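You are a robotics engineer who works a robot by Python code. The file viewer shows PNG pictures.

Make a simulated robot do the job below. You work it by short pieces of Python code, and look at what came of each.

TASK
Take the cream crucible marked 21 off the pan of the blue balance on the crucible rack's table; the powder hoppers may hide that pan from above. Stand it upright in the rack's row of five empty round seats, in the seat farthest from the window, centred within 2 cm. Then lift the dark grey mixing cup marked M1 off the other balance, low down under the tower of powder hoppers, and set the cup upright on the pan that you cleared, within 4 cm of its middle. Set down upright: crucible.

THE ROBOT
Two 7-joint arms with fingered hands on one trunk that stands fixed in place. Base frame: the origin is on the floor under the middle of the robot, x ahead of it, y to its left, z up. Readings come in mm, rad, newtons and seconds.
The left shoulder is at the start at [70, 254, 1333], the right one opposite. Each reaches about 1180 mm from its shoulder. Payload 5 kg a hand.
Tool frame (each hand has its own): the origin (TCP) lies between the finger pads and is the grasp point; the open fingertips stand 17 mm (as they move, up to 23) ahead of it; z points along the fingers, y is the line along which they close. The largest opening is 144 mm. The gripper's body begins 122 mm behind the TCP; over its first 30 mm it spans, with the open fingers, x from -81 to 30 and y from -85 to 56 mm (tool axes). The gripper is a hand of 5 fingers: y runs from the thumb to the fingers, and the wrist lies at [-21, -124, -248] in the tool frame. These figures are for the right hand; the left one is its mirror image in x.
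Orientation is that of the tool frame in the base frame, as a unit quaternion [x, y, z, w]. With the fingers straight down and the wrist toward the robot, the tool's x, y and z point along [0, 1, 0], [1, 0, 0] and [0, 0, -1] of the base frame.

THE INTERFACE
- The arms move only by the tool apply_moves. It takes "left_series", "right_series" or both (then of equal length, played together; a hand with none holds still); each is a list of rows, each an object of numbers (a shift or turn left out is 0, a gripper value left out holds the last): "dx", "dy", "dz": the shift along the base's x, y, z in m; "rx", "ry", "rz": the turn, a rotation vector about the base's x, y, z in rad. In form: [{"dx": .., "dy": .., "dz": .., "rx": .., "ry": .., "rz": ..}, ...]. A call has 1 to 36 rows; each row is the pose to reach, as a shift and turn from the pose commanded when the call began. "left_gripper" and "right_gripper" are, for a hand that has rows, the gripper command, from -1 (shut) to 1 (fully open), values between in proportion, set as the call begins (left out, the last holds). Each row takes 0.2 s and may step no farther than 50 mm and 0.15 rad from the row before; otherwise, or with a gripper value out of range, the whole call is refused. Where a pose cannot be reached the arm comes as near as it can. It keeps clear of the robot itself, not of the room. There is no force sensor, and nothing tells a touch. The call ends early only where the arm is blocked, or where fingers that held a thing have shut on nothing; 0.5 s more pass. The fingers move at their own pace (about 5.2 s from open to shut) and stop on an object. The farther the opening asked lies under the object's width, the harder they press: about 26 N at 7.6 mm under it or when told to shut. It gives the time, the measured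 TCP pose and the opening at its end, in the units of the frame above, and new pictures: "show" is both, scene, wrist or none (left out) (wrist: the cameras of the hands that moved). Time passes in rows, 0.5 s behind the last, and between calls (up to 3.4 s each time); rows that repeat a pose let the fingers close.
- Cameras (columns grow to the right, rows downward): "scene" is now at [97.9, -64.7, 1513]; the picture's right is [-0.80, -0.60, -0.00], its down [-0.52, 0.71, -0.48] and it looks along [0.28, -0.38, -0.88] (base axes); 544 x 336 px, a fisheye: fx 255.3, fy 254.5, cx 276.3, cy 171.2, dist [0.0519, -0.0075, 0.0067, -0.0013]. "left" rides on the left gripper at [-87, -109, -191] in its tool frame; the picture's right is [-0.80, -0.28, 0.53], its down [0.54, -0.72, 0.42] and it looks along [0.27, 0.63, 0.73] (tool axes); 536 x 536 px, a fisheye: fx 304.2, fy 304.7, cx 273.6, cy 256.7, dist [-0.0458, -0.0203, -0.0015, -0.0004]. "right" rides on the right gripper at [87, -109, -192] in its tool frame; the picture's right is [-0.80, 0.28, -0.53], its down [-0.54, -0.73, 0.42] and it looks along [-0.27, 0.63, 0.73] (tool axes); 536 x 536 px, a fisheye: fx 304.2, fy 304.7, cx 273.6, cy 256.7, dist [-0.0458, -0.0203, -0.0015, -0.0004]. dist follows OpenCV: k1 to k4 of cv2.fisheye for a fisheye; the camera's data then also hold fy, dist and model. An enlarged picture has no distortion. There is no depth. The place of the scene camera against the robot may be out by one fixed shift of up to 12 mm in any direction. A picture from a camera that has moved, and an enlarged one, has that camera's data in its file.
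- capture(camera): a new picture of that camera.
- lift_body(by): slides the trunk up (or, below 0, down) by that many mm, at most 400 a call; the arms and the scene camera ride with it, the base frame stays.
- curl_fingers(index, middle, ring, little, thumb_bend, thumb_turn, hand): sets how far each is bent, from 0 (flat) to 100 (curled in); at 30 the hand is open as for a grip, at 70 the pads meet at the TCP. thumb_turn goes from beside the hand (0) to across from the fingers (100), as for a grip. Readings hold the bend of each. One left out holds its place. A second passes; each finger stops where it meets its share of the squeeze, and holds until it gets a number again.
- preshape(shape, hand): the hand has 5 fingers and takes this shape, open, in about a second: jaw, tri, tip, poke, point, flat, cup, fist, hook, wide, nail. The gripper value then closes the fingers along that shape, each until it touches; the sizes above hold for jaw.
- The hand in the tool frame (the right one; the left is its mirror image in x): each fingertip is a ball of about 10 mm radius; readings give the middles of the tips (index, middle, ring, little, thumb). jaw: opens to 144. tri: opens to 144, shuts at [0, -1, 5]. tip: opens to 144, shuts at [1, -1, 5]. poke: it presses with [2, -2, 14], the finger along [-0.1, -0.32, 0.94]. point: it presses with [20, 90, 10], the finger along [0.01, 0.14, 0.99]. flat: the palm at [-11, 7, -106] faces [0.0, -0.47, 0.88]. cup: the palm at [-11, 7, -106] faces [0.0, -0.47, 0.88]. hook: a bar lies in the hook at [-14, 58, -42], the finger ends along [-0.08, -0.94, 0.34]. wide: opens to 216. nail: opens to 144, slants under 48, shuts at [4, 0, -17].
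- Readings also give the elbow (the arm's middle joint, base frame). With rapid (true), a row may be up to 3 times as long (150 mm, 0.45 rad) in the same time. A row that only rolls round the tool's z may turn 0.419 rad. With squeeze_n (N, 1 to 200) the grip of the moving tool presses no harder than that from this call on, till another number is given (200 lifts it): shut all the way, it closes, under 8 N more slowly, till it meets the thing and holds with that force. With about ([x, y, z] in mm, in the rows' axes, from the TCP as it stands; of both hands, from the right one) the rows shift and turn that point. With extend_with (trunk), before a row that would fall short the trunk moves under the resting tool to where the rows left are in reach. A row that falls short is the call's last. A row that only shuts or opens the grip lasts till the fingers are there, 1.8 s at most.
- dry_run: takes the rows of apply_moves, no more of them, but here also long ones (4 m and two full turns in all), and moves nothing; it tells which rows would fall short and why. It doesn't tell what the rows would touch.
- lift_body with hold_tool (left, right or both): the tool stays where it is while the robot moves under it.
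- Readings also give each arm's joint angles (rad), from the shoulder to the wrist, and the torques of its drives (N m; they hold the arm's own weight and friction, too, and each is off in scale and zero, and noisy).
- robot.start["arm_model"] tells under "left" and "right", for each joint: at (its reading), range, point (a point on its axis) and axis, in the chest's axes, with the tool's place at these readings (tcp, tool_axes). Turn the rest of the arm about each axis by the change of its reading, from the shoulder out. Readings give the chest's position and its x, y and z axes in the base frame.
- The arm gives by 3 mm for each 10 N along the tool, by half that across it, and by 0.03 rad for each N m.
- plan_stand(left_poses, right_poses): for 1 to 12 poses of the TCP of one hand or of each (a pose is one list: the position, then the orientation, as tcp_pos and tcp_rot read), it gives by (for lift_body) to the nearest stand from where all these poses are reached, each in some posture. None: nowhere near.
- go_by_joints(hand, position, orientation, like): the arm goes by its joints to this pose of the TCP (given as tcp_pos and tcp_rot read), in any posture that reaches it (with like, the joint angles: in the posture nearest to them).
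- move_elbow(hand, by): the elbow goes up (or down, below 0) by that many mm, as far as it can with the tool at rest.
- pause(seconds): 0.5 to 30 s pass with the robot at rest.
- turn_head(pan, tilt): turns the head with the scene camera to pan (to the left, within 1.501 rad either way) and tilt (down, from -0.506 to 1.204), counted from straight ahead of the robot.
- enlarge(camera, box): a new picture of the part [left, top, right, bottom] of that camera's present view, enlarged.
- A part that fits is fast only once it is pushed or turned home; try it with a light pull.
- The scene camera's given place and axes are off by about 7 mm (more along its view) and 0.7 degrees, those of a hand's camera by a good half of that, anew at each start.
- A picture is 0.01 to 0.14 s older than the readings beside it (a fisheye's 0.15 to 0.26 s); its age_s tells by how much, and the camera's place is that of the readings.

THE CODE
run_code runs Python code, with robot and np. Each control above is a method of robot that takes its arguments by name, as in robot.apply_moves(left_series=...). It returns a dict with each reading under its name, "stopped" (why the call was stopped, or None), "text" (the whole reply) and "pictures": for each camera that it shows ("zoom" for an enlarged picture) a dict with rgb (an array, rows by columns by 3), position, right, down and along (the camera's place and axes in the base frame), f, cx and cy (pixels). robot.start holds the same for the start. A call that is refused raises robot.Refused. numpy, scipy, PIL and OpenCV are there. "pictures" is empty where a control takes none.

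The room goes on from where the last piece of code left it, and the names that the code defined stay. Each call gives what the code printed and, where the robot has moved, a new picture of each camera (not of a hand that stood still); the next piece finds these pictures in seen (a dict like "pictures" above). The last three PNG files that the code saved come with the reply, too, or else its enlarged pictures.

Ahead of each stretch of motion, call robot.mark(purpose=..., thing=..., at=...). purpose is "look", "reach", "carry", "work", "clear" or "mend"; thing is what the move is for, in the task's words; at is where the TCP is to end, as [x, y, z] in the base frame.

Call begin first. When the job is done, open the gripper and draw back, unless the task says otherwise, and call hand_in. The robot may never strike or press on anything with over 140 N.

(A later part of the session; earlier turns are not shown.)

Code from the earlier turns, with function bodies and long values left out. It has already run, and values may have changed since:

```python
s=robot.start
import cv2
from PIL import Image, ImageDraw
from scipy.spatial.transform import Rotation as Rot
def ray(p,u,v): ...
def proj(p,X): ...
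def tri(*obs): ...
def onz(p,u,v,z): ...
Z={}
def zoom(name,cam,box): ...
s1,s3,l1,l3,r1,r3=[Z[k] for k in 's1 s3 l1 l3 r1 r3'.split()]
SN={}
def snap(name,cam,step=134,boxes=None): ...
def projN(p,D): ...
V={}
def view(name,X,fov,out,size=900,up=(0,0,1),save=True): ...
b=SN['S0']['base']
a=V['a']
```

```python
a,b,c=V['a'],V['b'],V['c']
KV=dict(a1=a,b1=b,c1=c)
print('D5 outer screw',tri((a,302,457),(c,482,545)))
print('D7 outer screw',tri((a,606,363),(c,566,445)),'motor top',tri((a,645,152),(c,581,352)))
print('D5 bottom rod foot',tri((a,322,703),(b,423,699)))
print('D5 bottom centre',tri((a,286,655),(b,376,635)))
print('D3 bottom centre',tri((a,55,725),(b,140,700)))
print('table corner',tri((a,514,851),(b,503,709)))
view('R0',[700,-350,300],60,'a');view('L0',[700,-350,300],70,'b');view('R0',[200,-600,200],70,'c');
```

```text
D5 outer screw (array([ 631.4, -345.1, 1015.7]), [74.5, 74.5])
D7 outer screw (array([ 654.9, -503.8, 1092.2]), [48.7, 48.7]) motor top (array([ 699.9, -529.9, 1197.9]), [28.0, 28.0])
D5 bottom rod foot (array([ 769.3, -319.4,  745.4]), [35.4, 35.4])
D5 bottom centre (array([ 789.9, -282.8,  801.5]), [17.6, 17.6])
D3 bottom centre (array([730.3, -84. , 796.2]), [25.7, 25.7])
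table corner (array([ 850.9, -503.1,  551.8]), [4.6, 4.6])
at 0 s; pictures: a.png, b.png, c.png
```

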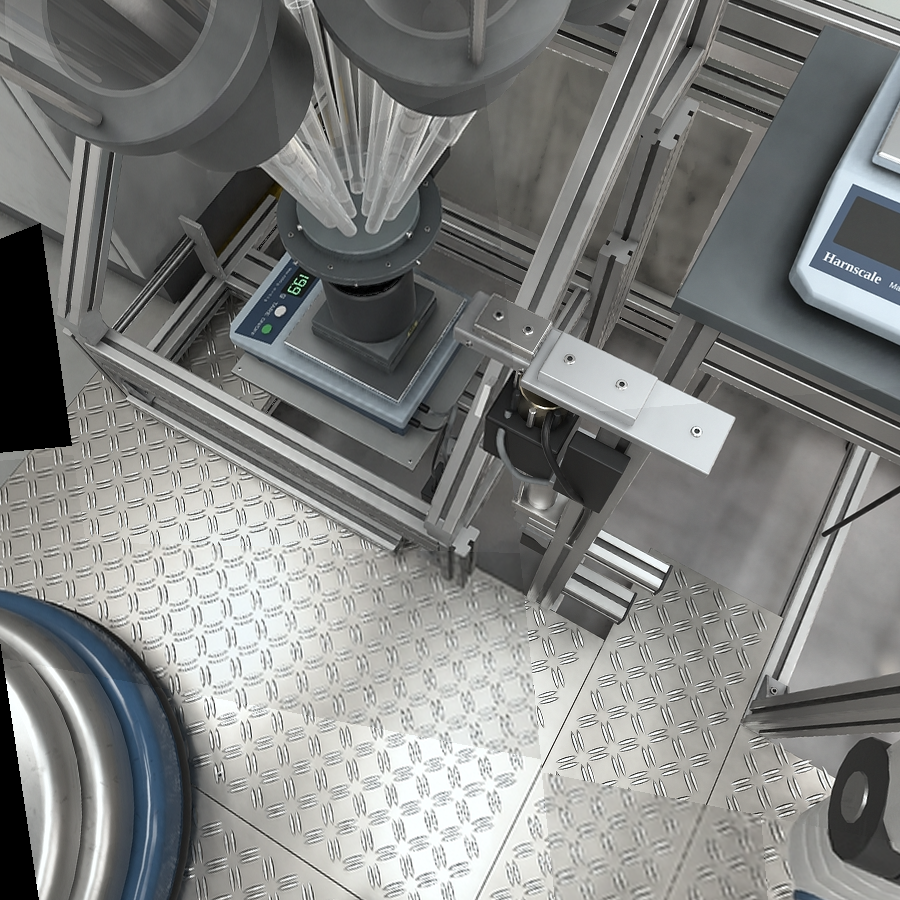

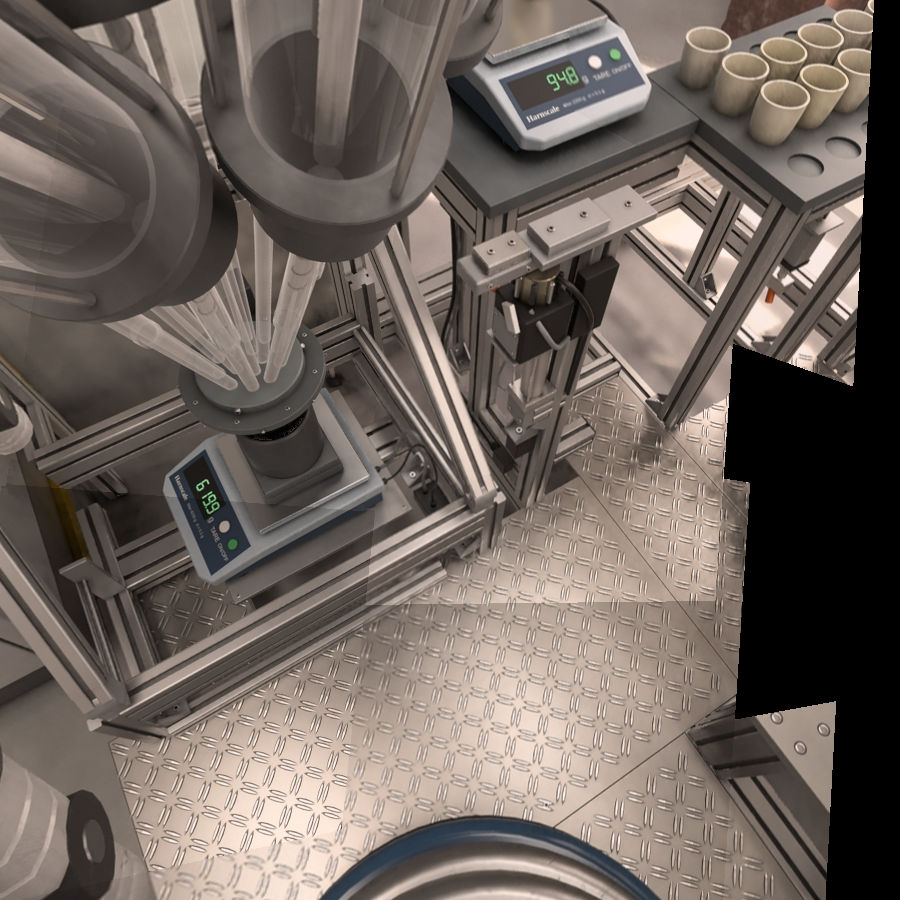

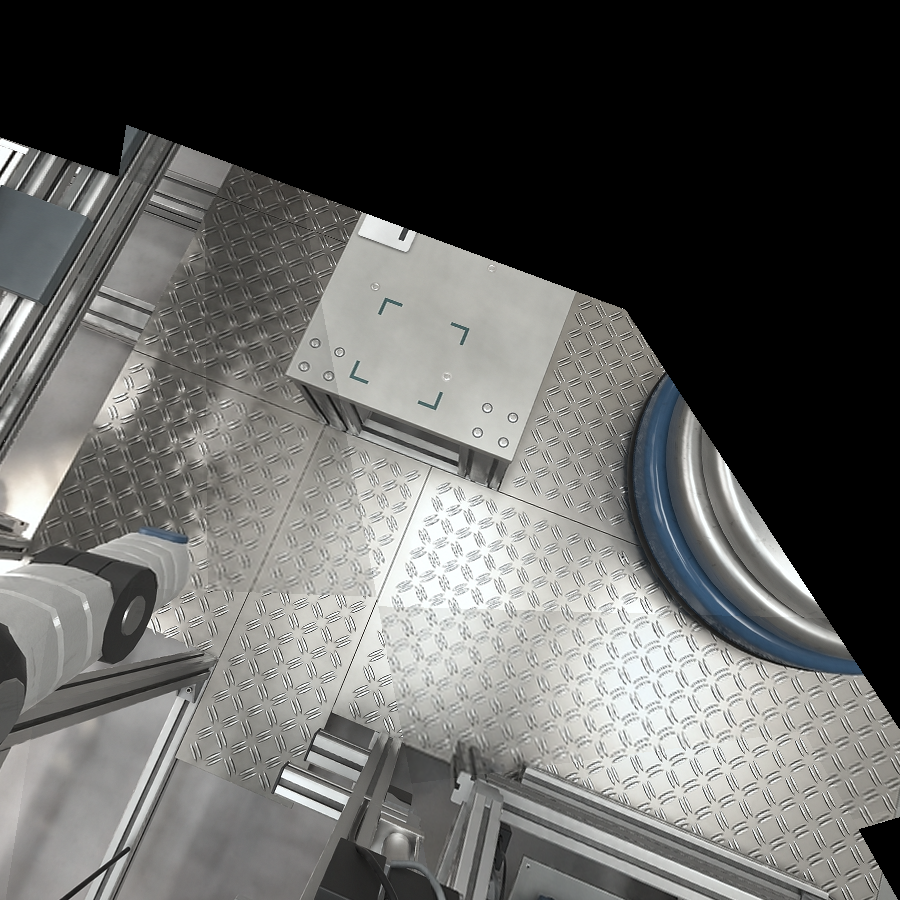

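```python
a1,b1,c1=KV['a1'],KV['b1'],KV['c1']
print('D5 outer screw',tri((a1,302,457),(c1,566,445)))
print('D6 motor top',tri((a1,645,152),(c1,565,272)))
print('D4 outer screw',tri((b1,543,376),(c1,482,545)))
print('D4 rod foot',tri((a1,37,823),(b1,423,699)))
print('D4 bottom centre',tri((a1,55,725),(b1,376,635)))
a,b,c=V['a'],V['b'],V['c'];KV.update(a2=a,b2=b,c2=c)
print('D4 rod foot',tri((a,97,118),(b,398,193)))
print('swing screws',tri((a,499,316),(b,491,251)),tri((a,569,359),(b,552,229)),tri((a,696,431),(b,628,204)))
print('swing corners',tri((a,735,415),(b,631,184)),tri((a,708,474),(b,657,211)),tri((a,456,329),(b,476,283)))
print('frame R corner',tri((a,466,540),(b,498,499)),'L corner',tri((a,70,330),(b,96,723)))
print('lower rail end',tri((a,400,542),(b,445,570)))
print('stand screws',tri((c,503,442),(b,776,718)),tri((c,512,417),(b,799,748)))
print('base edge',onz(a,190,780,0),onz(b,480,817,0))
print('tab',tri((a,181,215),(b,62,572)))
```

```text
D5 outer screw (array([ 593.1, -425.4, 1101. ]), [5.4, 5.4])
D6 motor top (array([ 865.6, -570.7, 1246.4]), [1.0, 1.0])
D4 outer screw (array([ 479.2, -252.5, 1089.6]), [0.7, 0.7])
D4 rod foot (array([ 582.5, -246.1,  868.1]), [1.2, 1.2])
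D4 bottom centre (array([ 619.1, -228.7,  899.3]), [0.5, 0.5])
D4 rod foot (array([ 565.8, -239.7,  883.5]), [0.7, 0.7])
swing screws (array([ 694.4, -396.5,  658.5]), [3.6, 3.6]) (array([ 683. , -459.3,  666.8]), [2.9, 2.9]) (array([ 686.4, -561.9,  650.3]), [3.5, 3.5])
swing corners (array([ 708.5, -581.2,  653.4]), [2.1, 2.1]) (array([ 662. , -582. ,  649.6]), [4.6, 4.6]) (array([ 676.9, -369.8,  643.9]), [4.4, 4.4])
frame R corner (array([ 643.7, -407.2,  171.7]), [0.3, 0.3]) L corner (array([629.4, 234.7, 187.7]), [4.2, 4.2])
lower rail end (array([ 632.4, -302.1,    2.5]), [1.7, 1.7])
stand screws (array([ 178.1, -525.1,  245.3]), [7.6, 7.6]) (array([ 137.5, -525.9,  243.5]), [8.2, 8.2])
base edge [ 200.3 -226.5    0. ] [ 275.4 -152.8    0. ]
tab (array([871.9, 225.6, 176.7]), [2.0, 2.0])
at 0 s; pictures: none, as the robot has not moved
```

```python
for zz in (850,870,890):
    print(zz,onz(b,92,300,zz),[onz(b,*q,zz) for q in [(95,322),(40,313),(0,295),(150,305)]])
AM=s['arm_model']
def fk(hand,q,chest):
    m=AM[hand];R=np.eye(3);t=np.zeros(3);pts=[]
    for i in range(7):
        p=np.array(m['point'][i]);ax=np.array(m['axis'][i]);ax=ax/np.linalg.norm(ax)
        pts.append(R@p+t+chest)
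        Ri=Rot.from_rotvec(ax*(q[i]-m['at'][i])).as_matrix()
        t=R@(p-Ri@p)+t;R=R@Ri
    return R@np.array(m['tcp'])+t+chest,R@np.array(m['tool_axes']).T,np.array(pts)
print(fk('right',s['right_joint angles'],np.array(s['chest position'])))
def ori(yaw,pitch,roll=0):
    R0=np.array([[0,0,1],[0,-1,0],[1,0,0]],float).T  # x up, y right, z ahead
    return Rot.from_euler('ZYX',[yaw,pitch,roll],degrees=True)*Rot.from_matrix(R0)
print(ori(0,35).as_matrix().round(2))
for pos,yaw,pit in [([1110,-727,690],5,35),([1110,-727,690],5,40),([1110,-727,690],5,30),([700,-915,605],0,35),([845,-151,350],25,20),([1075,-700,760],5,20)]:
    r=robot.plan_stand(right_poses=[pos+list(ori(yaw,pit).as_quat())]);print(pos,yaw,pit,r['text'])
```

```text
850 [613.3 -74.3 850. ] [array([597.1, -71.5, 850. ]), array([618.2, -47.9, 850. ]), array([642.3, -32.2, 850. ]), array([ 593.9, -100.2,  850. ])]
870 [590.1 -77.7 870. ] [array([575.2, -75. , 870. ]), array([594.7, -53.2, 870. ]), array([616.9, -38.8, 870. ]), array([ 572.2, -101.6,  870. ])]
890 [567. -81. 890.] [array([553.3, -78.6, 890. ]), array([571.2, -58.6, 890. ]), array([591.6, -45.3, 890. ]), array([ 550.6, -103. ,  890. ])]
(array([ 519.19108887, -601.27442001,  978.30452946]), array([[-0.0016494 ,  1.0000003 ,  0.00277522],
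       [ 1.00000067,  0.00164551, -0.00490832],
       [-0.00491189,  0.00276872, -1.00000359]]), array([[  70.1       , -171.7       , 1333.6       ],
       [  70.10001924, -253.7       , 1333.9       ],
       [  29.91979529, -377.63695707, 1281.47214217],
       [ -30.22922322, -677.4070403 , 1158.81830908],
       [ 111.68257731, -681.35399136, 1172.64192819],
       [ 394.25014435, -621.63888166, 1226.26315281],
       [ 427.42708413, -621.77720308, 1182.44544481]]))
[[ 0.57  0.    0.82]
 [ 0.   -1.    0.  ]
 [ 0.82  0.   -0.57]]
[1110, -727, 690] 5 35 by: None
[1110, -727, 690] 5 40 by: None
[1110, -727, 690] 5 30 by: None
[700, -915, 605] 0 35 by: -400.0
[845, -151, 350] 25 20 by: None
[1075, -700, 760] 5 20 by: -400.0
at 0 s; pictures: scene
```

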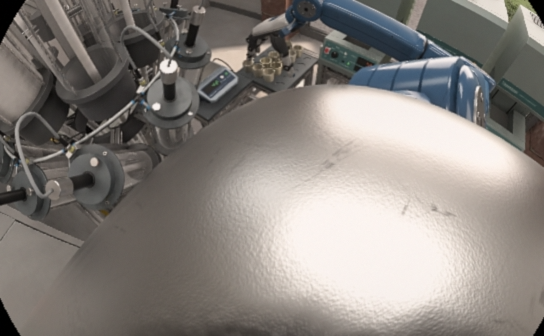

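```python
from scipy.optimize import least_squares
rng=np.array(AM['right']['range'])
CH0=np.array(s['chest position']);CHL=CH0+[0,0,-431]
def ik(pos,R,chest,q0,hand='right',w=1e-3):
    rg=np.array(AM[hand]['range'])
    def f(q):
        p,M,_=fk(hand,q,chest)
        return np.r_[(p-pos),300*(Rot.from_matrix(M)*R.inv()).as_rotvec(),w*100*(q-q0)]
    r=least_squares(f,np.clip(q0,rg[:,0]+.03,rg[:,1]-.03),bounds=(rg[:,0]+.02,rg[:,1]-.02))
    return r.x,np.linalg.norm(r.fun[:3]),np.linalg.norm(r.fun[3:6])/300
q0=np.array(s['right_joint angles'])
for q4 in (0.035,0.1,0.2,0.3,0.5,2.5):
    q=q0.copy();q[3]=q4;_,_,pts=fk('right',q,CH0);print(q4,np.linalg.norm(pts[5]-pts[1]))
np.set_printoptions(suppress=True,precision=3,linewidth=160)
for pos,yaw,pit in [([1110,-727,690],5,35),([1110,-727,690],5,40),([1110,-727,690],5,30),([1110,-727,690],5,20),([700,-915,605],0,35),([845,-151,350],25,20),([845,-151,350],35,25),([845,-151,350],45,20),([1075,-700,760],5,20)]:
    q,e,er=ik(np.array(pos,float),ori(yaw,pit),CHL,q0);_,_,pts=fk('right',q,CHL)
    print(pos,yaw,pit,q,round(e,1),round(er,3),pts[3].round(),pts[5].round())
```

```text
0.035 901.0492505834859
0.1 902.3523346018957
0.2 902.4989181340042
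0.3 900.3932972903502
0.5 889.4522386972018
2.5 352.29839798630115
[1110, -727, 690] 5 35 [ 1.27   0.43  -0.006  0.359 -0.269 -0.615  1.625] 0.0 0.0 [ 487. -449.  812.] [ 884. -622.  815.]
[1110, -727, 690] 5 40 [ 1.427  0.474 -0.85   0.157  0.382 -0.598  1.728] 3.4 0.005 [ 498. -444.  866.] [ 892. -619.  832.]
[1110, -727, 690] 5 30 [ 1.188  0.406  0.14   0.473 -0.33  -0.572  1.616] 0.0 0.0 [ 480. -443.  777.] [ 874. -623.  796.]
[1110, -727, 690] 5 20 [ 1.124  0.311  0.509  0.559 -0.472 -0.388  1.502] 0.0 0.0 [ 481. -414.  742.] [ 860. -624.  755.]
[700, -915, 605] 0 35 [ 0.227  0.607  0.673  1.525  0.257 -0.989  1.258] 0.0 0.0 [ 181. -540.  548.] [ 484. -791.  730.]
[845, -151, 350] 25 20 [ 0.098 -0.381  0.201  1.485 -0.748 -0.238  1.727] 0.0 0.0 [148. -87. 471.] [ 574. -140.  415.]
[845, -151, 350] 35 25 [ 0.128 -0.381  0.284  1.536  0.046 -0.372  0.822] 0.0 0.0 [160. -90. 472.] [ 582. -183.  436.]
[845, -151, 350] 45 20 [ 0.14  -0.283  0.295  1.485  0.636 -0.44   0.355] 0.0 0.0 [ 168. -134.  460.] [ 587. -233.  415.]
[1075, -700, 760] 5 20 [ 1.006  0.273  0.413  0.95  -0.31  -0.669  1.438] 0.0 0.0 [ 465. -394.  692.] [ 825. -597.  825.]
at 0 s; pictures: none, as the robot has not moved
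```

```python
def st(r,hand='right'):
    print('t',r.get('time_s'),'stopped',r['stopped'])
    for k in ('tcp_pos','tcp_rot','gripper_width','bend','joint angles','elbow'): print(' ',k,r.get(hand+'_'+k))
    print('  chest',r.get('chest position'),r.get('trunk travel left (down, up)'))
robot.mark(purpose='reach',thing='cream crucible marked 21',at=[520,-605,821])
r=robot.lift_body(by=-150);st(r);st(r,'left')
```

```text
t 2.4 stopped None
  tcp_pos [520.8, -602.8, 822.9]
  tcp_rot [0.707, 0.707, 0.001, -0.001]
  gripper_width 143.6
  bend [30.0, 30.0, 30.0, 30.0, 30.0, 97.0]
  joint angles [-0.649, 1.079, 0.696, 2.119, 1.091, -1.122, 0.223]
  elbow [-28.3, -675.9, 1006.6]
  chest [1.9, -3.4, 1183.2] [-281.0, 659.0]
t 2.4 stopped None
  tcp_pos [416.4, -32.3, 772.9]
  tcp_rot [0.708, 0.706, 0.0, 0.0]
  gripper_width 143.7
  bend [30.0, 30.0, 30.0, 30.0, 30.0, 97.0]
  joint angles [-0.117, -0.105, -0.803, 2.438, -0.607, -1.845, 0.41]
  elbow [42.2, 181.0, 725.4]
  chest [1.9, -3.4, 1183.2] [-281.0, 659.0]
at 2 s; pictures: scene, right, left
```

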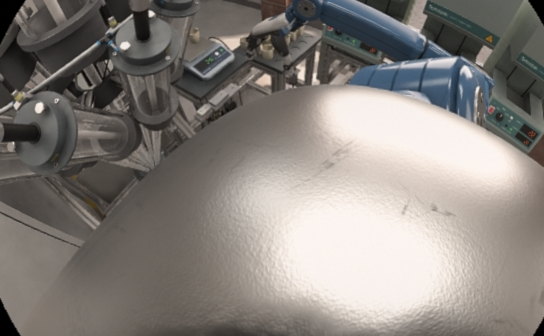

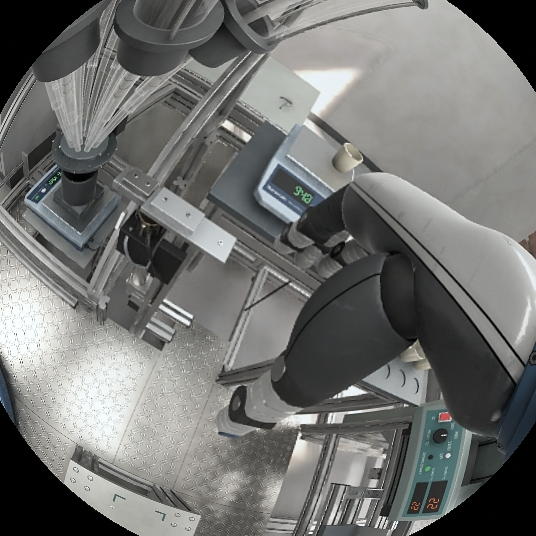

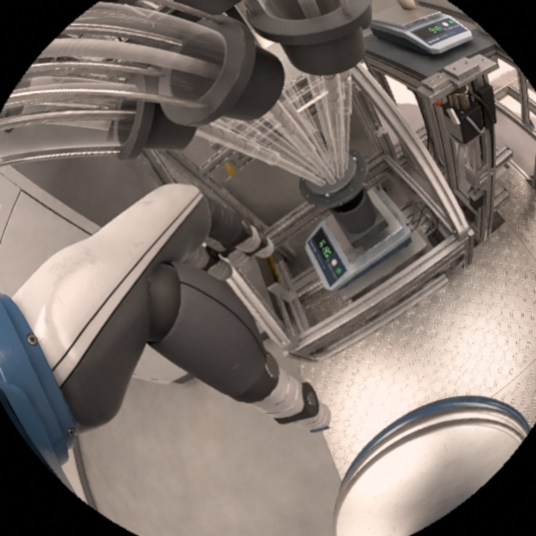

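```python
def boxat(cam,X,half):
    p=robot.capture(camera=cam)['pictures'][cam];H,W=p['rgb'].shape[:2];out=[]
    for x,h in zip(X,half):
        u,v=proj(p,x);u=np.clip(u,h,W-h);v=np.clip(v,h,H-h)
        out.append([int(u-h),int(v-h),int(u-h)+2*h,int(v-h)+2*h])
    return out
snap('R1','right',boxes=boxat('right',[[1050,-700,640],[1110,-727,680],[845,-151,320],[700,-1100,550],[690,-480,650]],[70,40,60,50,70]))
snap('L1','left',boxes=boxat('left',[[1050,-700,640],[845,-151,320],[690,-480,650]],[55,70,50]))
snap('S1','scene',boxes=boxat('scene',[[1000,-700,620],[750,-1000,550]],[45,45]))
r=robot.lift_body(by=-281,hold_tool='right');st(r);st(r,'left')
robot.mark(purpose='look',thing='blue balance and crucible rack',at=r['right_tcp_pos'])
r=robot.turn_head(pan=-0.55,tilt=0.5);st(r)
```

```text
t 5.3 stopped None
  tcp_pos [520.1, -603.6, 822.8]
  tcp_rot [0.707, 0.707, 0.0, -0.002]
  gripper_width 143.6
  bend [30.0, 30.0, 30.0, 30.0, 30.0, 97.0]
  joint angles [-0.574, 1.204, 0.955, 2.143, 1.307, -1.4, 0.265]
  elbow [9.6, -701.0, 891.9]
  chest [2.7, -3.4, 1017.7] [-115.0, 825.0]
t 5.3 stopped None
  tcp_pos [416.4, -31.4, 605.5]
  tcp_rot [0.708, 0.706, 0.0, 0.0]
  gripper_width 143.7
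  bend [30.0, 30.0, 30.0, 30.0, 30.0, 97.0]
  joint angles [-0.117, -0.106, -0.803, 2.436, -0.607, -1.845, 0.41]
  elbow [42.3, 178.4, 555.9]
  chest [2.7, -3.4, 1017.7] [-115.0, 825.0]
t 6.7 stopped None
  tcp_pos [520.0, -603.6, 822.5]
  tcp_rot [0.707, 0.707, 0.0, -0.002]
  gripper_width 143.6
  bend [30.0, 30.0, 30.0, 30.0, 30.0, 97.0]
  joint angles [-0.574, 1.204, 0.955, 2.142, 1.307, -1.4, 0.265]
  elbow [9.6, -701.0, 891.9]
  chest [2.6, -3.3, 1018.1] [-115.0, 825.0]
at 7 s; pictures: scene, left, 083_zoom.png, 086_zoom.png, 087_zoom.png
```

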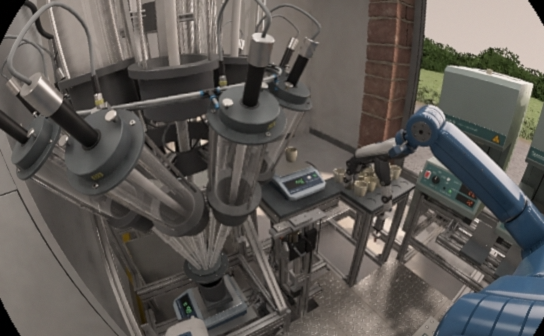

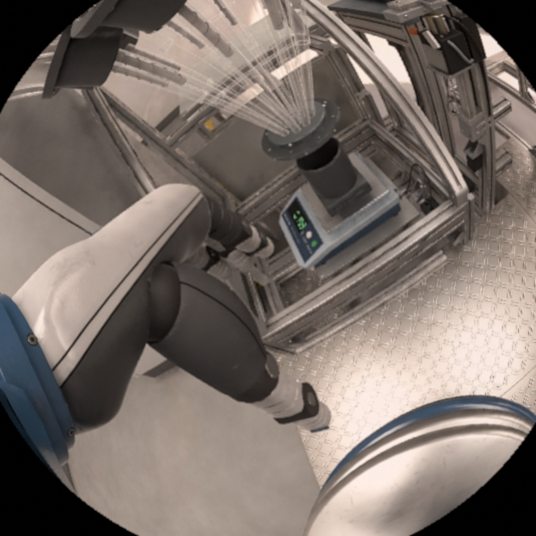

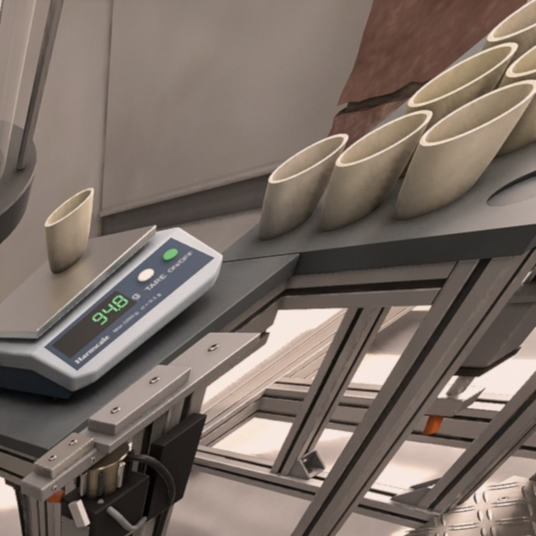

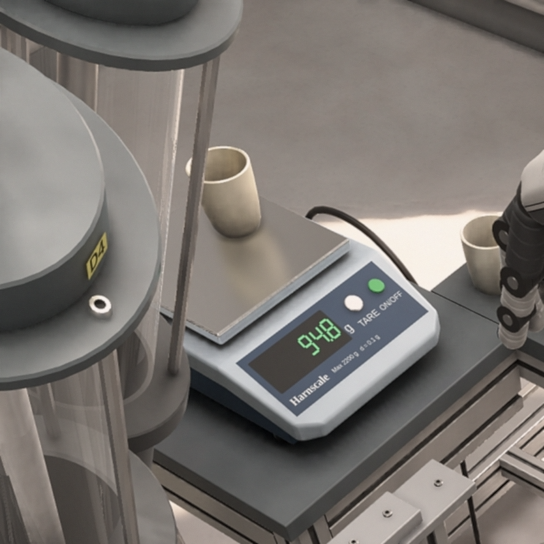

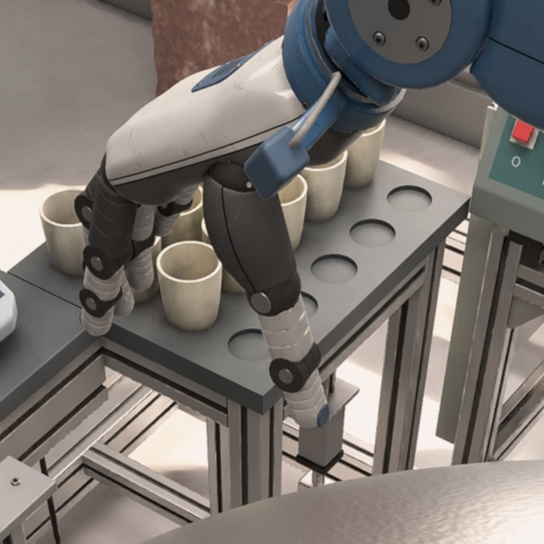

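```python
print(r['text'][-600:])
snap('S2','scene',boxes=boxat('scene',[[1000,-700,620],[750,-1000,550],[845,-151,320],[690,-480,650],[650,-250,880]],[45,45,50,45,70]))
snap('L2','left',boxes=boxat('left',[[845,-151,330],[845,-151,330]],[80,50]))
view('S2',[950,-700,620],36,'a');view('R1',[980,-680,620],44,'b');view('L1',[900,-720,600],40,'c');
```

```text
0.707, 0.707, 0.0, -0.002]
right_gripper_width: 143.6
right_shape: jaw
right_bend: [30.0, 30.0, 30.0, 30.0, 30.0, 97.0]
right_fingertips: [[9.0, 80.6, 5.3], [-15.8, 81.9, 6.2], [-39.0, 82.9, -0.8], [-61.1, 79.7, -25.3], [0.3, -82.9, 2.9]]
right_joint angles: [-0.574, 1.204, 0.955, 2.142, 1.307, -1.4, 0.265]
right_joint torques: [9.29, 24.75, 11.34, 0.63, -0.73, 2.13, 0.17]
right_elbow: [9.6, -701.0, 891.9]
trunk travel left (down, up): [-115.0, 825.0]
chest position: [2.6, -3.3, 1018.1]
chest axes: [[1.0, 0.0, -0.0022], [0.0, 1.0, 0.0032], [0.0022, -0.0032, 1.0]]
head pan, tilt: [-0.55, 0.501]
at 7 s; pictures: a.png, b.png, c.png
```

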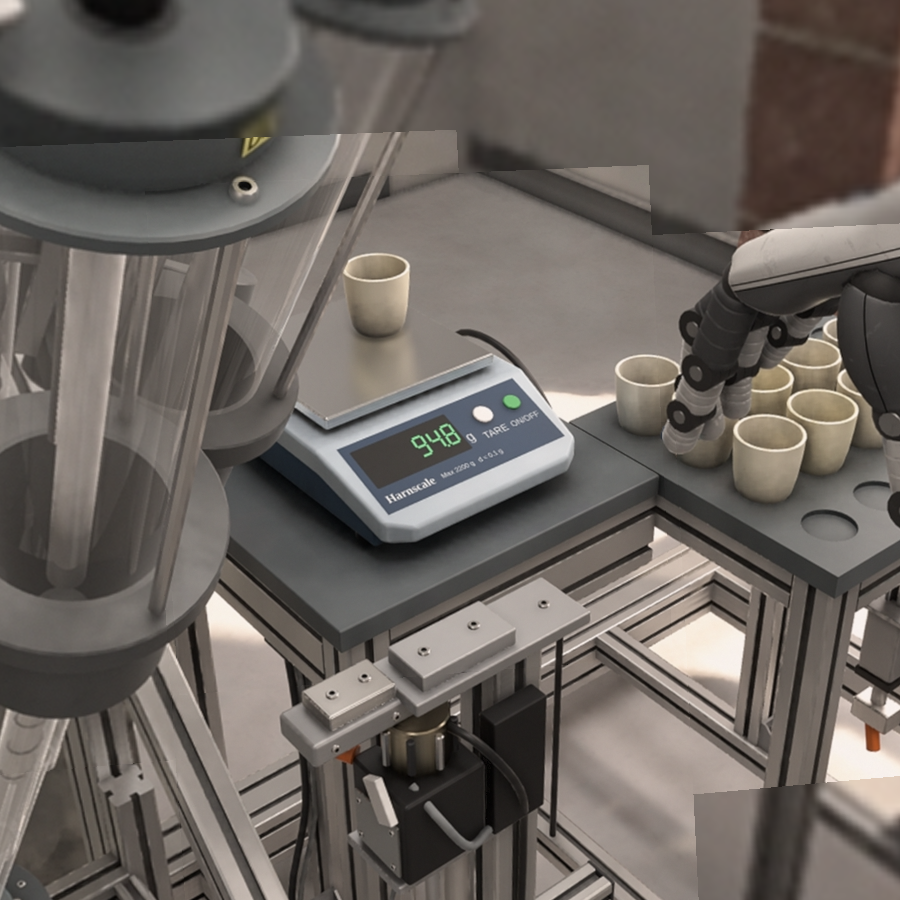

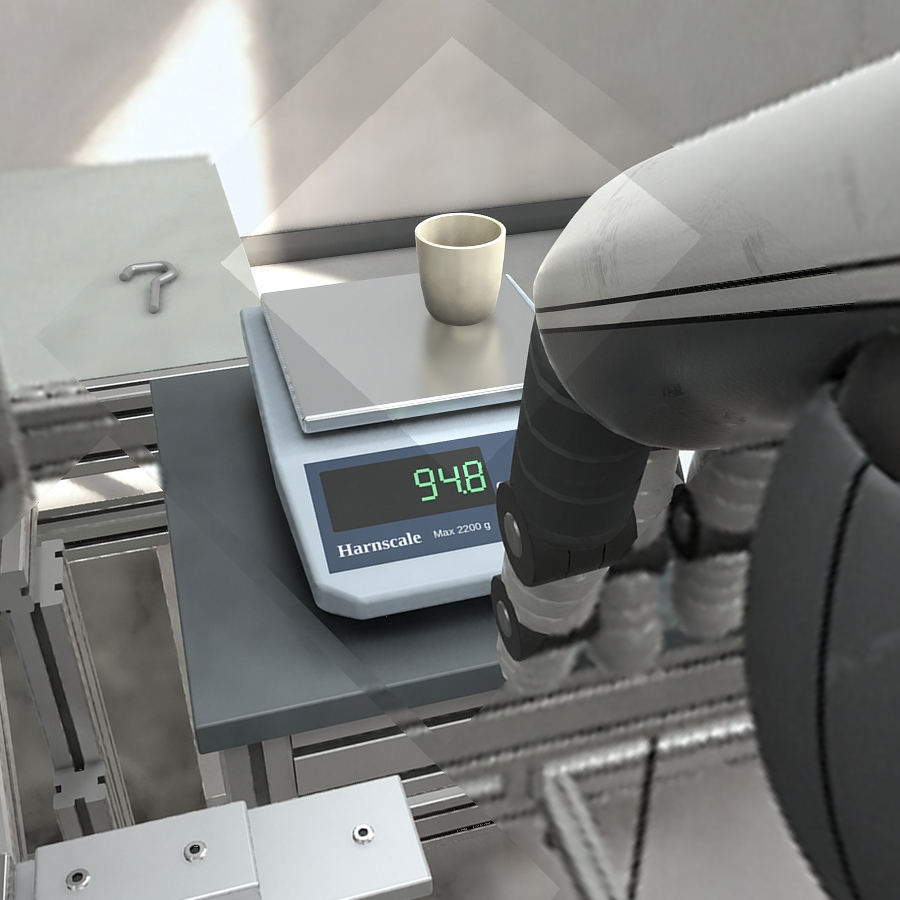

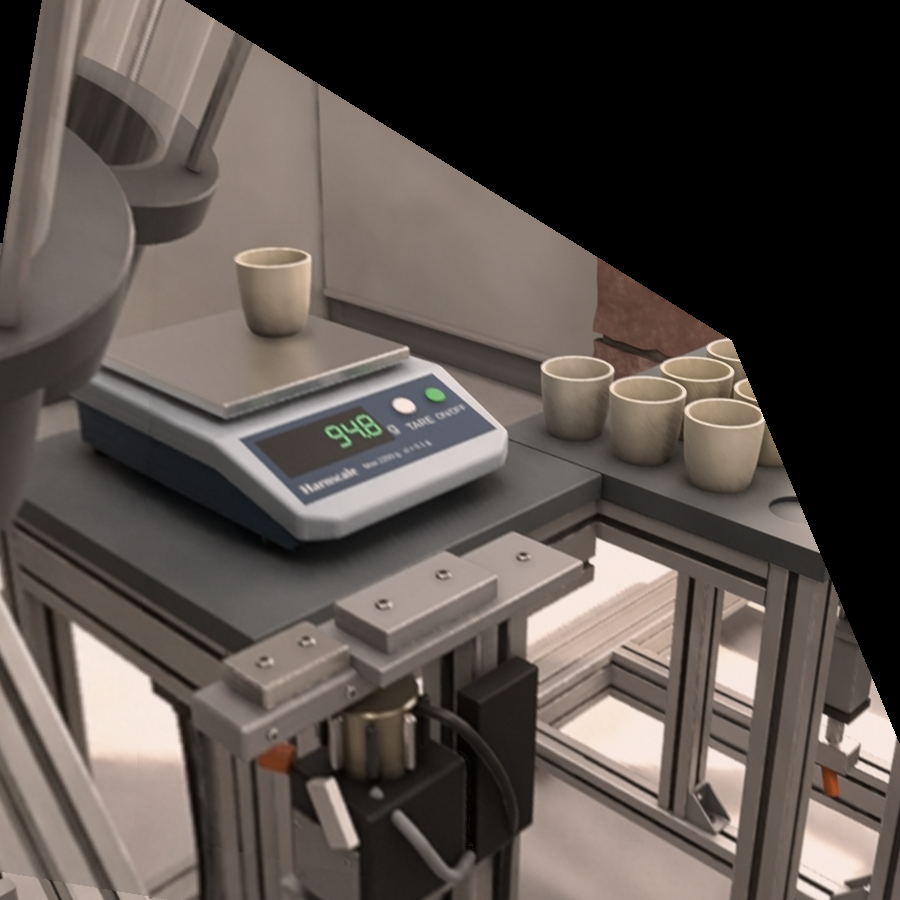

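```python
OBS=[]  # (snap name, feature, unit ray)
def add(sn,p,**F):
    for k,(u,v) in F.items():
        OBS[:]=[o for o in OBS if not(o[0]==sn and o[1]==k)]
        OBS.append((sn,k,ray(p,u,v)[1]))
add('S2',V['a'],rim=(377,266),panFL=(325,418),panFR=(492,353),green=(512,401),white=(483,413),labTL=(334,449),labBL=(389,515),tabFL=(342,632),junc=(659,475),sw1=(332,693),sw2=(365,677),sw3=(424,650),sw4=(473,624),sw5=(544,603),rimA=(769.5,432),rimC=(647,369),seat1=(829,525),rackC=(838,580),d4s=(244,186))
add('R1',V['b'],rim=(460.5,231),panFL=(304,417),panBL=(260,293),labTL=(304,464),labBL=(329,573),tabFL=(196,727),sw3=(77,879),sw4=(195,849),sw5=(363,832))
add('L1',V['c'],rim=(273,258),panFL=(225,405),panFR=(409,348),green=(435,394),white=(404,404),labTL=(240,439),labBL=(305,505),junc=(602,474),sw1=(265,660),sw2=(307,639),sw3=(383,603),sw4=(444,573),sw5=(523,555),rimA=(724,414),rimC=(577,368),rimB=(647,391))
add('R0',KV['a2'],sw1=(499,315),sw2=(528,330),sw3=(569,358),sw4=(621,384),sw5=(696,431),tabFL=(676,297))
add('L0',KV['b2'],sw1=(491,251),sw2=(512,241),sw3=(552,228),sw4=(584,214),sw5=(628,204),tabFL=(489,207))
add('R0',r1,rim=(380,207),panFL=(186,233),panBL=(246,119),labTL=(161,258),labBL=(115,332))
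add('R0',r3,lp1=(32,376),lp2=(307,526),ds1=(87,165),ds2=(181,246),ds3=(322,267),ds4=(418,221),lw=(32,309))
add('L0',l3,lp1=(221,522),lp2=(495,360),ds1=(135,267),ds2=(252,216),ds3=(310,113),ds4=(272,28),lw=(135,514))
add('L0',l1,seat1=(425,342),seat2=(490,299),rimA=(385,290),rimB=(323,294),rimC=(271,294),junc=(267,364),rackC=(425,378))
add('L0',Z['l4'],green=(372,389),white=(326,424),panFR=(346,330),rim=(178,280))
add('L0',KV['b1'],d4s=(543,374))
add('S0',s3,seat1=(304,407),seat2=(353,359),seat4=(443,269),seat5=(486,227),rimA=(232,315),rimB=(162,280),rimC=(95,249),junc=(128,374))
add('S0',s1,green=(179,341),white=(166,353),tabFL=(129,488))
add('S0',KV['c1'],d4s=(482,545))
add('S1',SN['S1']['tiles'][0],rim=(217,164),panFL=(220,335),panFR=(349,239),green=(376,285),white=(353,302),labTL=(236,364),labBL=(297,416),tabFL=(285,529),sw5=(438,482),sw4=(387,513),d4s=(99,303))
add('S1',SN['S1']['tiles'][1],seat5=(409,198),seat4=(373,233),seat3=(334,268),rimA=(189,262),rackC=(265,397))
view('L2',[845,-151,320],42,'a');view('R1',[845,-151,320],30,'b');view('S2',[845,-151,320],26,'c');
```

```text
at 7 s; pictures: a.png, b.png, c.png
```

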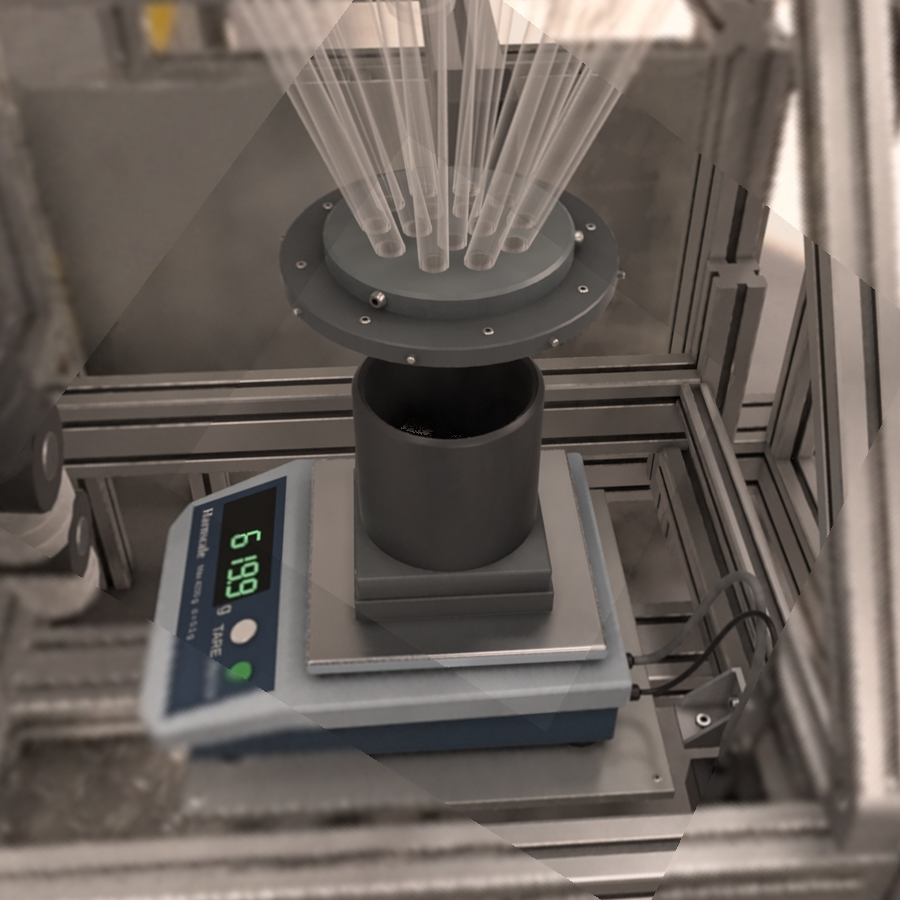

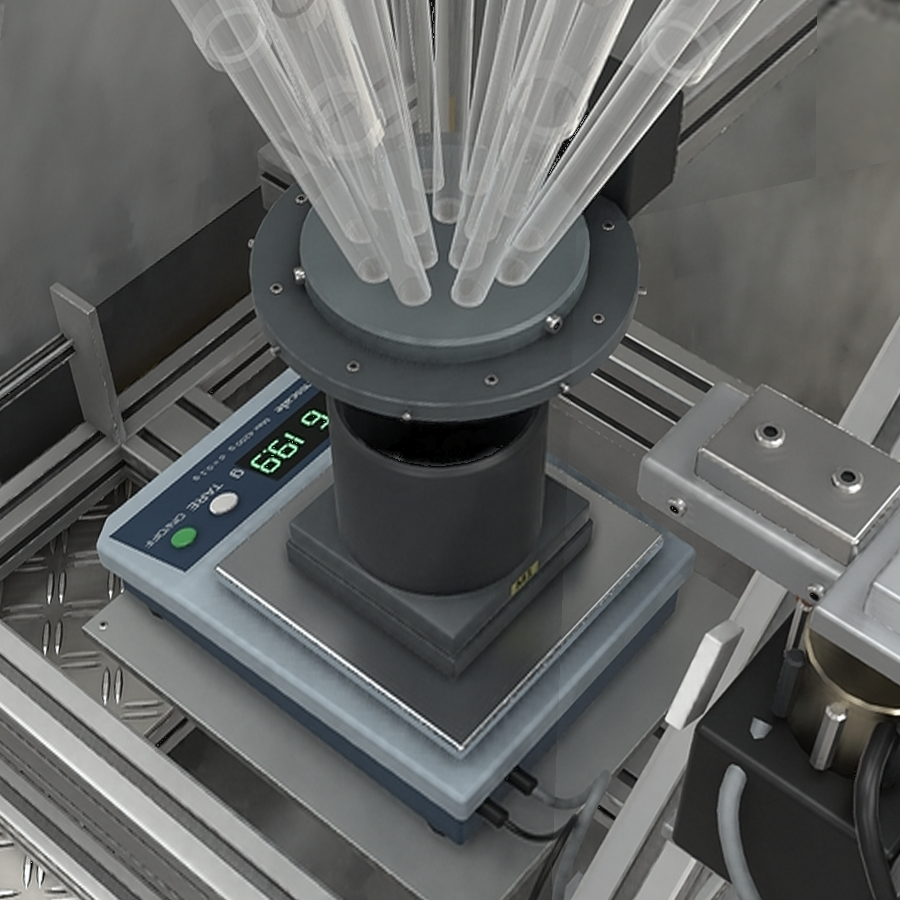

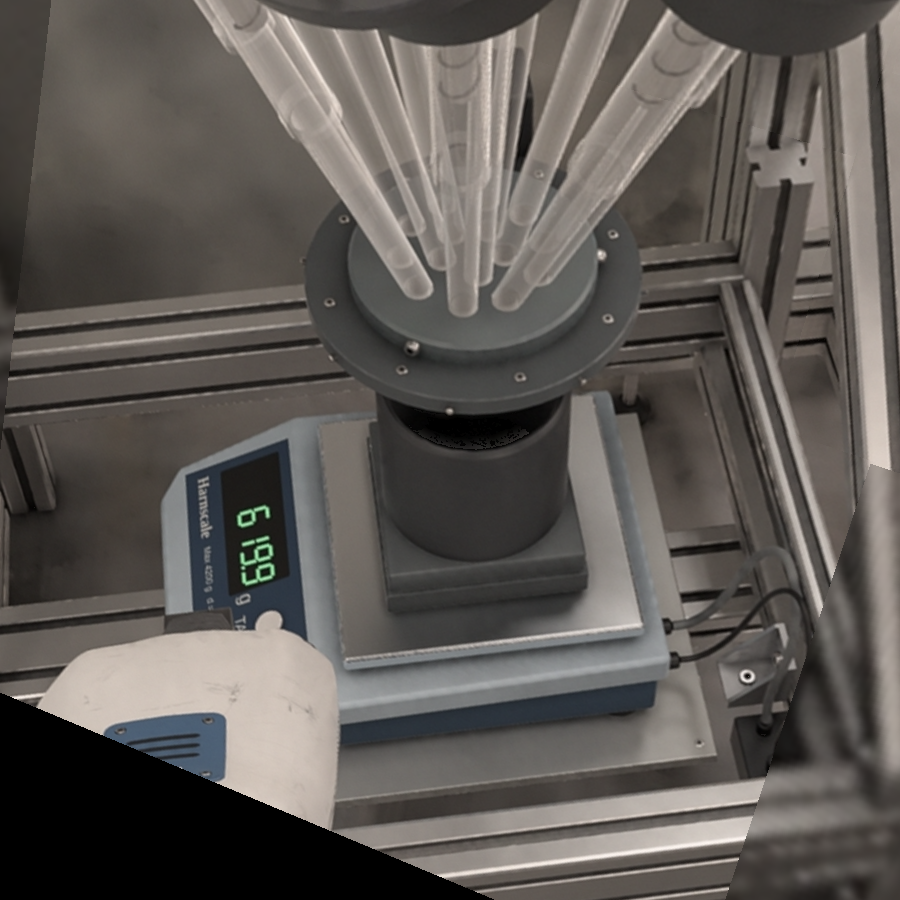

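```python
KV.update(a3=V['a'],b3=V['b'],c3=V['c'])
add('L2',V['a'],lp1=(307,661),lp2=(605,648),ds1=(365,320),ds2=(489,330),ds3=(583,289),ds4=(591,227),lw=(244,630),ft1=(356,581),ft2=(552,573))
add('R1',V['b'],lp1=(216,568),lp2=(461,749),ds1=(276,288),ds2=(353,366),ds3=(491,380),ds4=(598,318),lw=(223,502),ft1=(289,522),ft2=(452,639),sw1=(769,431),sw2=(847,478))
add('S2',V['c'],lp1=(345,660),lp2=(642,627),ds1=(402,370),ds2=(520,377),ds3=(608,318),ds4=(613,234),ft1=(387,573),ft2=(586,553))
def BA(verbose=True):
    feats=sorted({o[1] for o in OBS if sum(q[1]==o[1] for q in OBS)>=2});sns=sorted({o[0] for o in OBS})
    O=[o for o in OBS if o[1] in feats]
    X0=[]
    for f in feats:
        A=np.zeros((3,3));b=np.zeros(3)
        for sn,k,d in O:
            if k==f: M=np.eye(3)-np.outer(d,d);A+=M;b+=M@SN[sn]['base']['position']
        X0.append(np.linalg.solve(A,b))
    cams='SRL';Rb={n:np.array([SN[n]['base'][k] for k in('right','down','along')]).T for n in sns}
    def corr(x):
        C={}
        for i,n in enumerate(sns):
            c=x[6*cams.index(n[0]):][:6];v=x[18+6*i:][:6]
            C[n]=(Rot.from_rotvec(Rb[n]@c[:3]+v[:3]).as_matrix(),SN[n]['base']['position']+Rb[n]@c[3:]+v[3:])
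        return C
    n0=18+6*len(sns)
    sig=np.r_[[.008]*3,[7]*3,[.005]*3,[3]*3,[.005]*3,[3]*3,np.tile([.0012]*3+[.7]*3,len(sns))]
    def res(x):
        C=corr(x);X=x[n0:].reshape(-1,3);out=[]
        for sn,k,d in O:
            e=X[feats.index(k)]-C[sn][1];out.append((e/np.linalg.norm(e)-C[sn][0]@d)/0.001)
        return np.r_[np.concatenate(out),x[:n0]/sig]
    x0=np.r_[np.zeros(n0),np.ravel(X0)]
    r=least_squares(res,x0,loss='soft_l1',f_scale=2,x_scale=np.r_[sig,np.ones(3*len(feats))*3])
    global PT,CORR,MOUNT
    PT={f:r.x[n0:].reshape(-1,3)[i] for i,f in enumerate(feats)};CORR=corr(r.x);MOUNT={c:r.x[6*i:6*i+6] for i,c in enumerate(cams)}
    cov=np.linalg.inv(r.jac.T@r.jac);sd=np.sqrt(np.diag(cov))[n0:].reshape(-1,3)
    if verbose:
        for i,f in enumerate(feats): print(f,PT[f].round(1),sd[i].round(1))
        print({k:v.round(4).tolist() for k,v in MOUNT.items()})
        e=np.linalg.norm(r.fun[:3*len(O)].reshape(-1,3),axis=1);print('rms',np.sqrt((e**2).mean()),[(O[i][:2],round(e[i],1)) for i in np.argsort(-e)[:6]])
def cor(sn,p):
    if sn in CORR: R,o=CORR[sn]
    else:
        b=SN[sn]['base'];Rb=np.array([b[k] for k in('right','down','along')]).T;c=MOUNT[sn[0]]
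        R=Rot.from_rotvec(Rb@c[:3]).as_matrix();o=b['position']+Rb@c[3:]
    q=dict(p);q['position']=o
    for k in('right','down','along'): q[k]=R@p[k]
    return q
BA()
```

```text
d4s [ 464.9 -239.9 1102.9] [2.9 2.4 2.4]
ds1 [ 778.6 -104.2  474.6] [3.8 3.  3.6]
ds2 [ 765.1 -163.7  475.5] [3.7 3.  3.5]
ds3 [ 798.2 -214.5  475. ] [3.8 3.  3.5]
ds4 [ 857.6 -227.6  474.9] [4.  3.1 3.6]
ft1 [781.4 -89.7 282.9] [4.3 3.3 4.8]
ft2 [ 779.3 -207.6  284.6] [4.2 3.2 4.6]
green [ 944.  -751.3  635.5] [5.7 5.  4.6]
junc [ 844.9 -839.8  570.5] [5.6 5.9 5.1]
labBL [ 895.  -580.4  615. ] [4.5 3.4 3.7]
labTL [ 965.7 -580.4  641.9] [4.8 3.5 3.8]
lp1 [749.3 -59.3 247.4] [4.2 3.3 5. ]
lp2 [ 748.7 -238.6  247.5] [4.1 3.2 4.6]
lw [796.1 -15.1 224.3] [4.5 3.5 5.4]
panBL [1161.5 -583.9  662.5] [9.1 3.9 5.8]
panFL [ 987.  -585.8  660.5] [4.9 3.5 3.7]
panFR [ 989.5 -767.1  658.8] [6.6 5.8 4.9]
rackC [ 657.4 -855.4  557.6] [5.8 8.5 7.3]
rim [1090.8 -714.3  723.5] [5.7 4.1 3.9]
rimA [ 773.7 -895.9  626.6] [4.9 5.7 4.6]
rimB [ 846.7 -897.2  625. ] [5.5 6.2 4.9]
rimC [ 915.4 -891.3  629.7] [5.9 6.1 4.9]
seat1 [ 699.5 -893.   572. ] [5.5 7.4 6.2]
seat2 [ 700.6 -964.1  571.5] [5.6 8.3 6.6]
seat4 [  700.3 -1103.7   570.8] [12.6 20.6 17. ]
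seat5 [  694.  -1160.8   580.5] [12.5 21.8 16.9]
sw1 [ 692.1 -392.8  672.8] [3.4 2.8 3.1]
sw2 [ 691.8 -417.1  672.9] [3.4 2.8 3.1]
sw3 [ 680.9 -454.8  680.9] [3.4 2.8 3.1]
sw4 [ 681.3 -494.9  680.8] [3.5 2.9 3.2]
sw5 [ 681.5 -555.   667.6] [3.6 3.  3.3]
tabFL [ 845.  -496.   568.9] [4.1 3.2 3.7]
white [ 940.3 -714.9  638.4] [5.7 4.8 4.5]
{'S': [-0.0021, -0.0111, 0.011, 2.1296, 7.8852, 2.6942], 'R': [0.003, -0.0032, 0.0043, 0.3125, -5.9385, 1.0274], 'L': [-0.0003, 0.0044, 0.0016, -8.5424, -2.7634, -7.8937]}
rms 0.7137563695057705 [(('S0', 'tabFL'), np.float64(2.6)), (('S2', 'tabFL'), np.float64(1.9)), (('S2', 'labTL'), np.float64(1.8)), (('L2', 'lp1'), np.float64(1.5)), (('L0', 'tabFL'), np.float64(1.4)), (('S1', 'tabFL'), np.float64(1.4))]
at 7 s; pictures: none, as the robot has not moved
```

```python
from scipy.interpolate import CubicSpline, PchipInterpolator
from scipy.spatial.transform import Slerp, RotationSpline
robot.mark(purpose='reach',thing='cream crucible marked 21',at=[1083,-714,712])
r=robot.lift_body(by=-115);st(r);st(r,'left')
r=robot.preshape(shape='tri',hand='right');st(r);print(r['right_fingertips'])
LAST=r
CMD=[np.array(r['right_tcp_pos']),Rot.from_quat(r['right_tcp_rot'])]
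def path(wps,n,start=None,ease=(1,1)):
    start=start or CMD
    P=np.array([start[0]]+[w[0] for w in wps],float);Rs=[start[1]]+[w[1] for w in wps]
    d=[max(np.linalg.norm(P[i+1]-P[i])/50,(Rs[i+1]*Rs[i].inv()).magnitude()/.15,1e-3) for i in range(len(wps))]
    T=np.r_[0,np.cumsum(d)];T/=T[-1]
    rv=np.array([(R*Rs[0].inv()).as_rotvec() for R in Rs])
    fp=PchipInterpolator(T,P);fr=PchipInterpolator(T,rv)
    u=(np.arange(n)+.5)/n;v=np.ones(n);k=min(.5,max(.2,3/n))
    if ease[0]: v*=np.sin(np.minimum(u/k,1)*np.pi/2)
    if ease[1]: v*=np.sin(np.minimum((1-u)/k,1)*np.pi/2)
    t=np.clip(np.cumsum(v)/v.sum(),0,1)
    return [(fp(x),Rot.from_rotvec(fr(x))*Rs[0]) for x in t]
def rows(ps):
    out=[]
    for p,R in ps:
        d=(np.array(p)-CMD[0])/1000;w=(R*CMD[1].inv()).as_rotvec()
        out.append(dict(zip(('dx','dy','dz','rx','ry','rz'),map(float,np.r_[d,w]))))
    return out
def steps(ps):
    q=[tuple(CMD)]+ps
    return max(np.linalg.norm(q[i+1][0]-q[i][0]) for i in range(len(ps))),max((q[i+1][1]*q[i][1].inv()).magnitude() for i in range(len(ps)))
def dry(ps):
    r=robot.dry_run(right_series=rows(ps));print(steps(ps),r['text']);return r
def go(ps,**kw):
    global LAST
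    r=robot.apply_moves(right_series=rows(ps),**kw);LAST=r
    CMD[0],CMD[1]=np.array(ps[-1][0],float),ps[-1][1]
    st(r);print('  tips',r['right_fingertips'],'\n  torq',r['right_joint torques'])
    print('  err',(np.array(r['right_tcp_pos'])-CMD[0]).round(1),(Rot.from_quat(r['right_tcp_rot'])*CMD[1].inv()).as_rotvec().round(4))
    extra=[l for l in r['text'].split('\n') if not l.startswith(('left_','right_','chest','trunk','head','time_s'))]
    if extra: print(extra)
    return r
ps=path([([680,-690,775],Slerp([0,1],Rot.concatenate([CMD[1],ori(5,40)]))(.55)),([990,-723,775],ori(5,40))],22)
d=dry(ps);print(d.keys())
dry(ps+[(np.array([1083,-715,712.]),ori(5,40))]);dry(ps+[(np.array([1095,-715,712.]),ori(5,40))]);
```

```text
t 7.6 stopped None
  tcp_pos [520.2, -603.4, 801.3]
  tcp_rot [0.707, 0.707, 0.0, -0.002]
  gripper_width 143.6
  bend [30.0, 30.0, 30.0, 30.0, 30.0, 97.0]
  joint angles [-0.576, 1.206, 0.956, 2.143, 1.307, -1.4, 0.267]
  elbow [10.9, -699.5, 868.9]
  chest [2.1, -4.0, 996.1] [-94.0, 846.0]
t 7.6 stopped None
  tcp_pos [414.4, -31.0, 584.3]
  tcp_rot [0.708, 0.706, 0.0, 0.0]
  gripper_width 143.7
  bend [30.0, 30.0, 30.0, 30.0, 30.0, 97.0]
  joint angles [-0.119, -0.105, -0.805, 2.436, -0.607, -1.845, 0.412]
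  elbow [39.3, 177.1, 533.1]
  chest [2.1, -4.0, 996.1] [-94.0, 846.0]
t 8.5 stopped None
  tcp_pos [519.0, -603.0, 800.4]
  tcp_rot [0.708, 0.706, 0.0, -0.002]
  gripper_width 142.3
  bend [31.0, 30.0, 94.0, 93.0, 31.0, 97.0]
  joint angles [-0.578, 1.204, 0.956, 2.143, 1.306, -1.4, 0.267]
  elbow [13.8, -697.9, 868.5]
  chest [2.2, -4.1, 996.1] [-94.0, 846.0]
[[12.4, 80.7, 4.9], [-12.2, 81.7, 6.2], [-36.0, -10.2, -75.2], [-52.6, -12.3, -80.8], [0.3, -82.9, 2.9]]
(np.float64(36.56387845172788), 0.10252735114164416) every row is in reach
right fingertips at the last pose, as now bent (base frame): [[1009.0, -803.0, 784.0], [994.0, -805.0, 765.0], [909.0, -720.0, 798.0], [893.0, -718.0, 790.0], [986.0, -640.0, 775.0]]
dict_keys(['stopped', 'text', 'every row is in reach', 'right fingertips at the last pose, as now bent (base frame)', 'pictures'])
(np.float64(112.61438629233824), 0.10252735114164416) every row is in reach
right fingertips at the last pose, as now bent (base frame): [[1102.0, -795.0, 721.0], [1087.0, -797.0, 702.0], [1002.0, -712.0, 735.0], [986.0, -710.0, 727.0], [1079.0, -632.0, 712.0]]
(np.float64(122.71104269787612), 0.10252735114164416) every row is in reach
right fingertips at the last pose, as now bent (base frame): [[1114.0, -795.0, 721.0], [1099.0, -797.0, 702.0], [1014.0, -712.0, 735.0], [998.0, -710.0, 727.0], [1091.0, -632.0, 712.0]]
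at 9 s; pictures: scene, right, left
```

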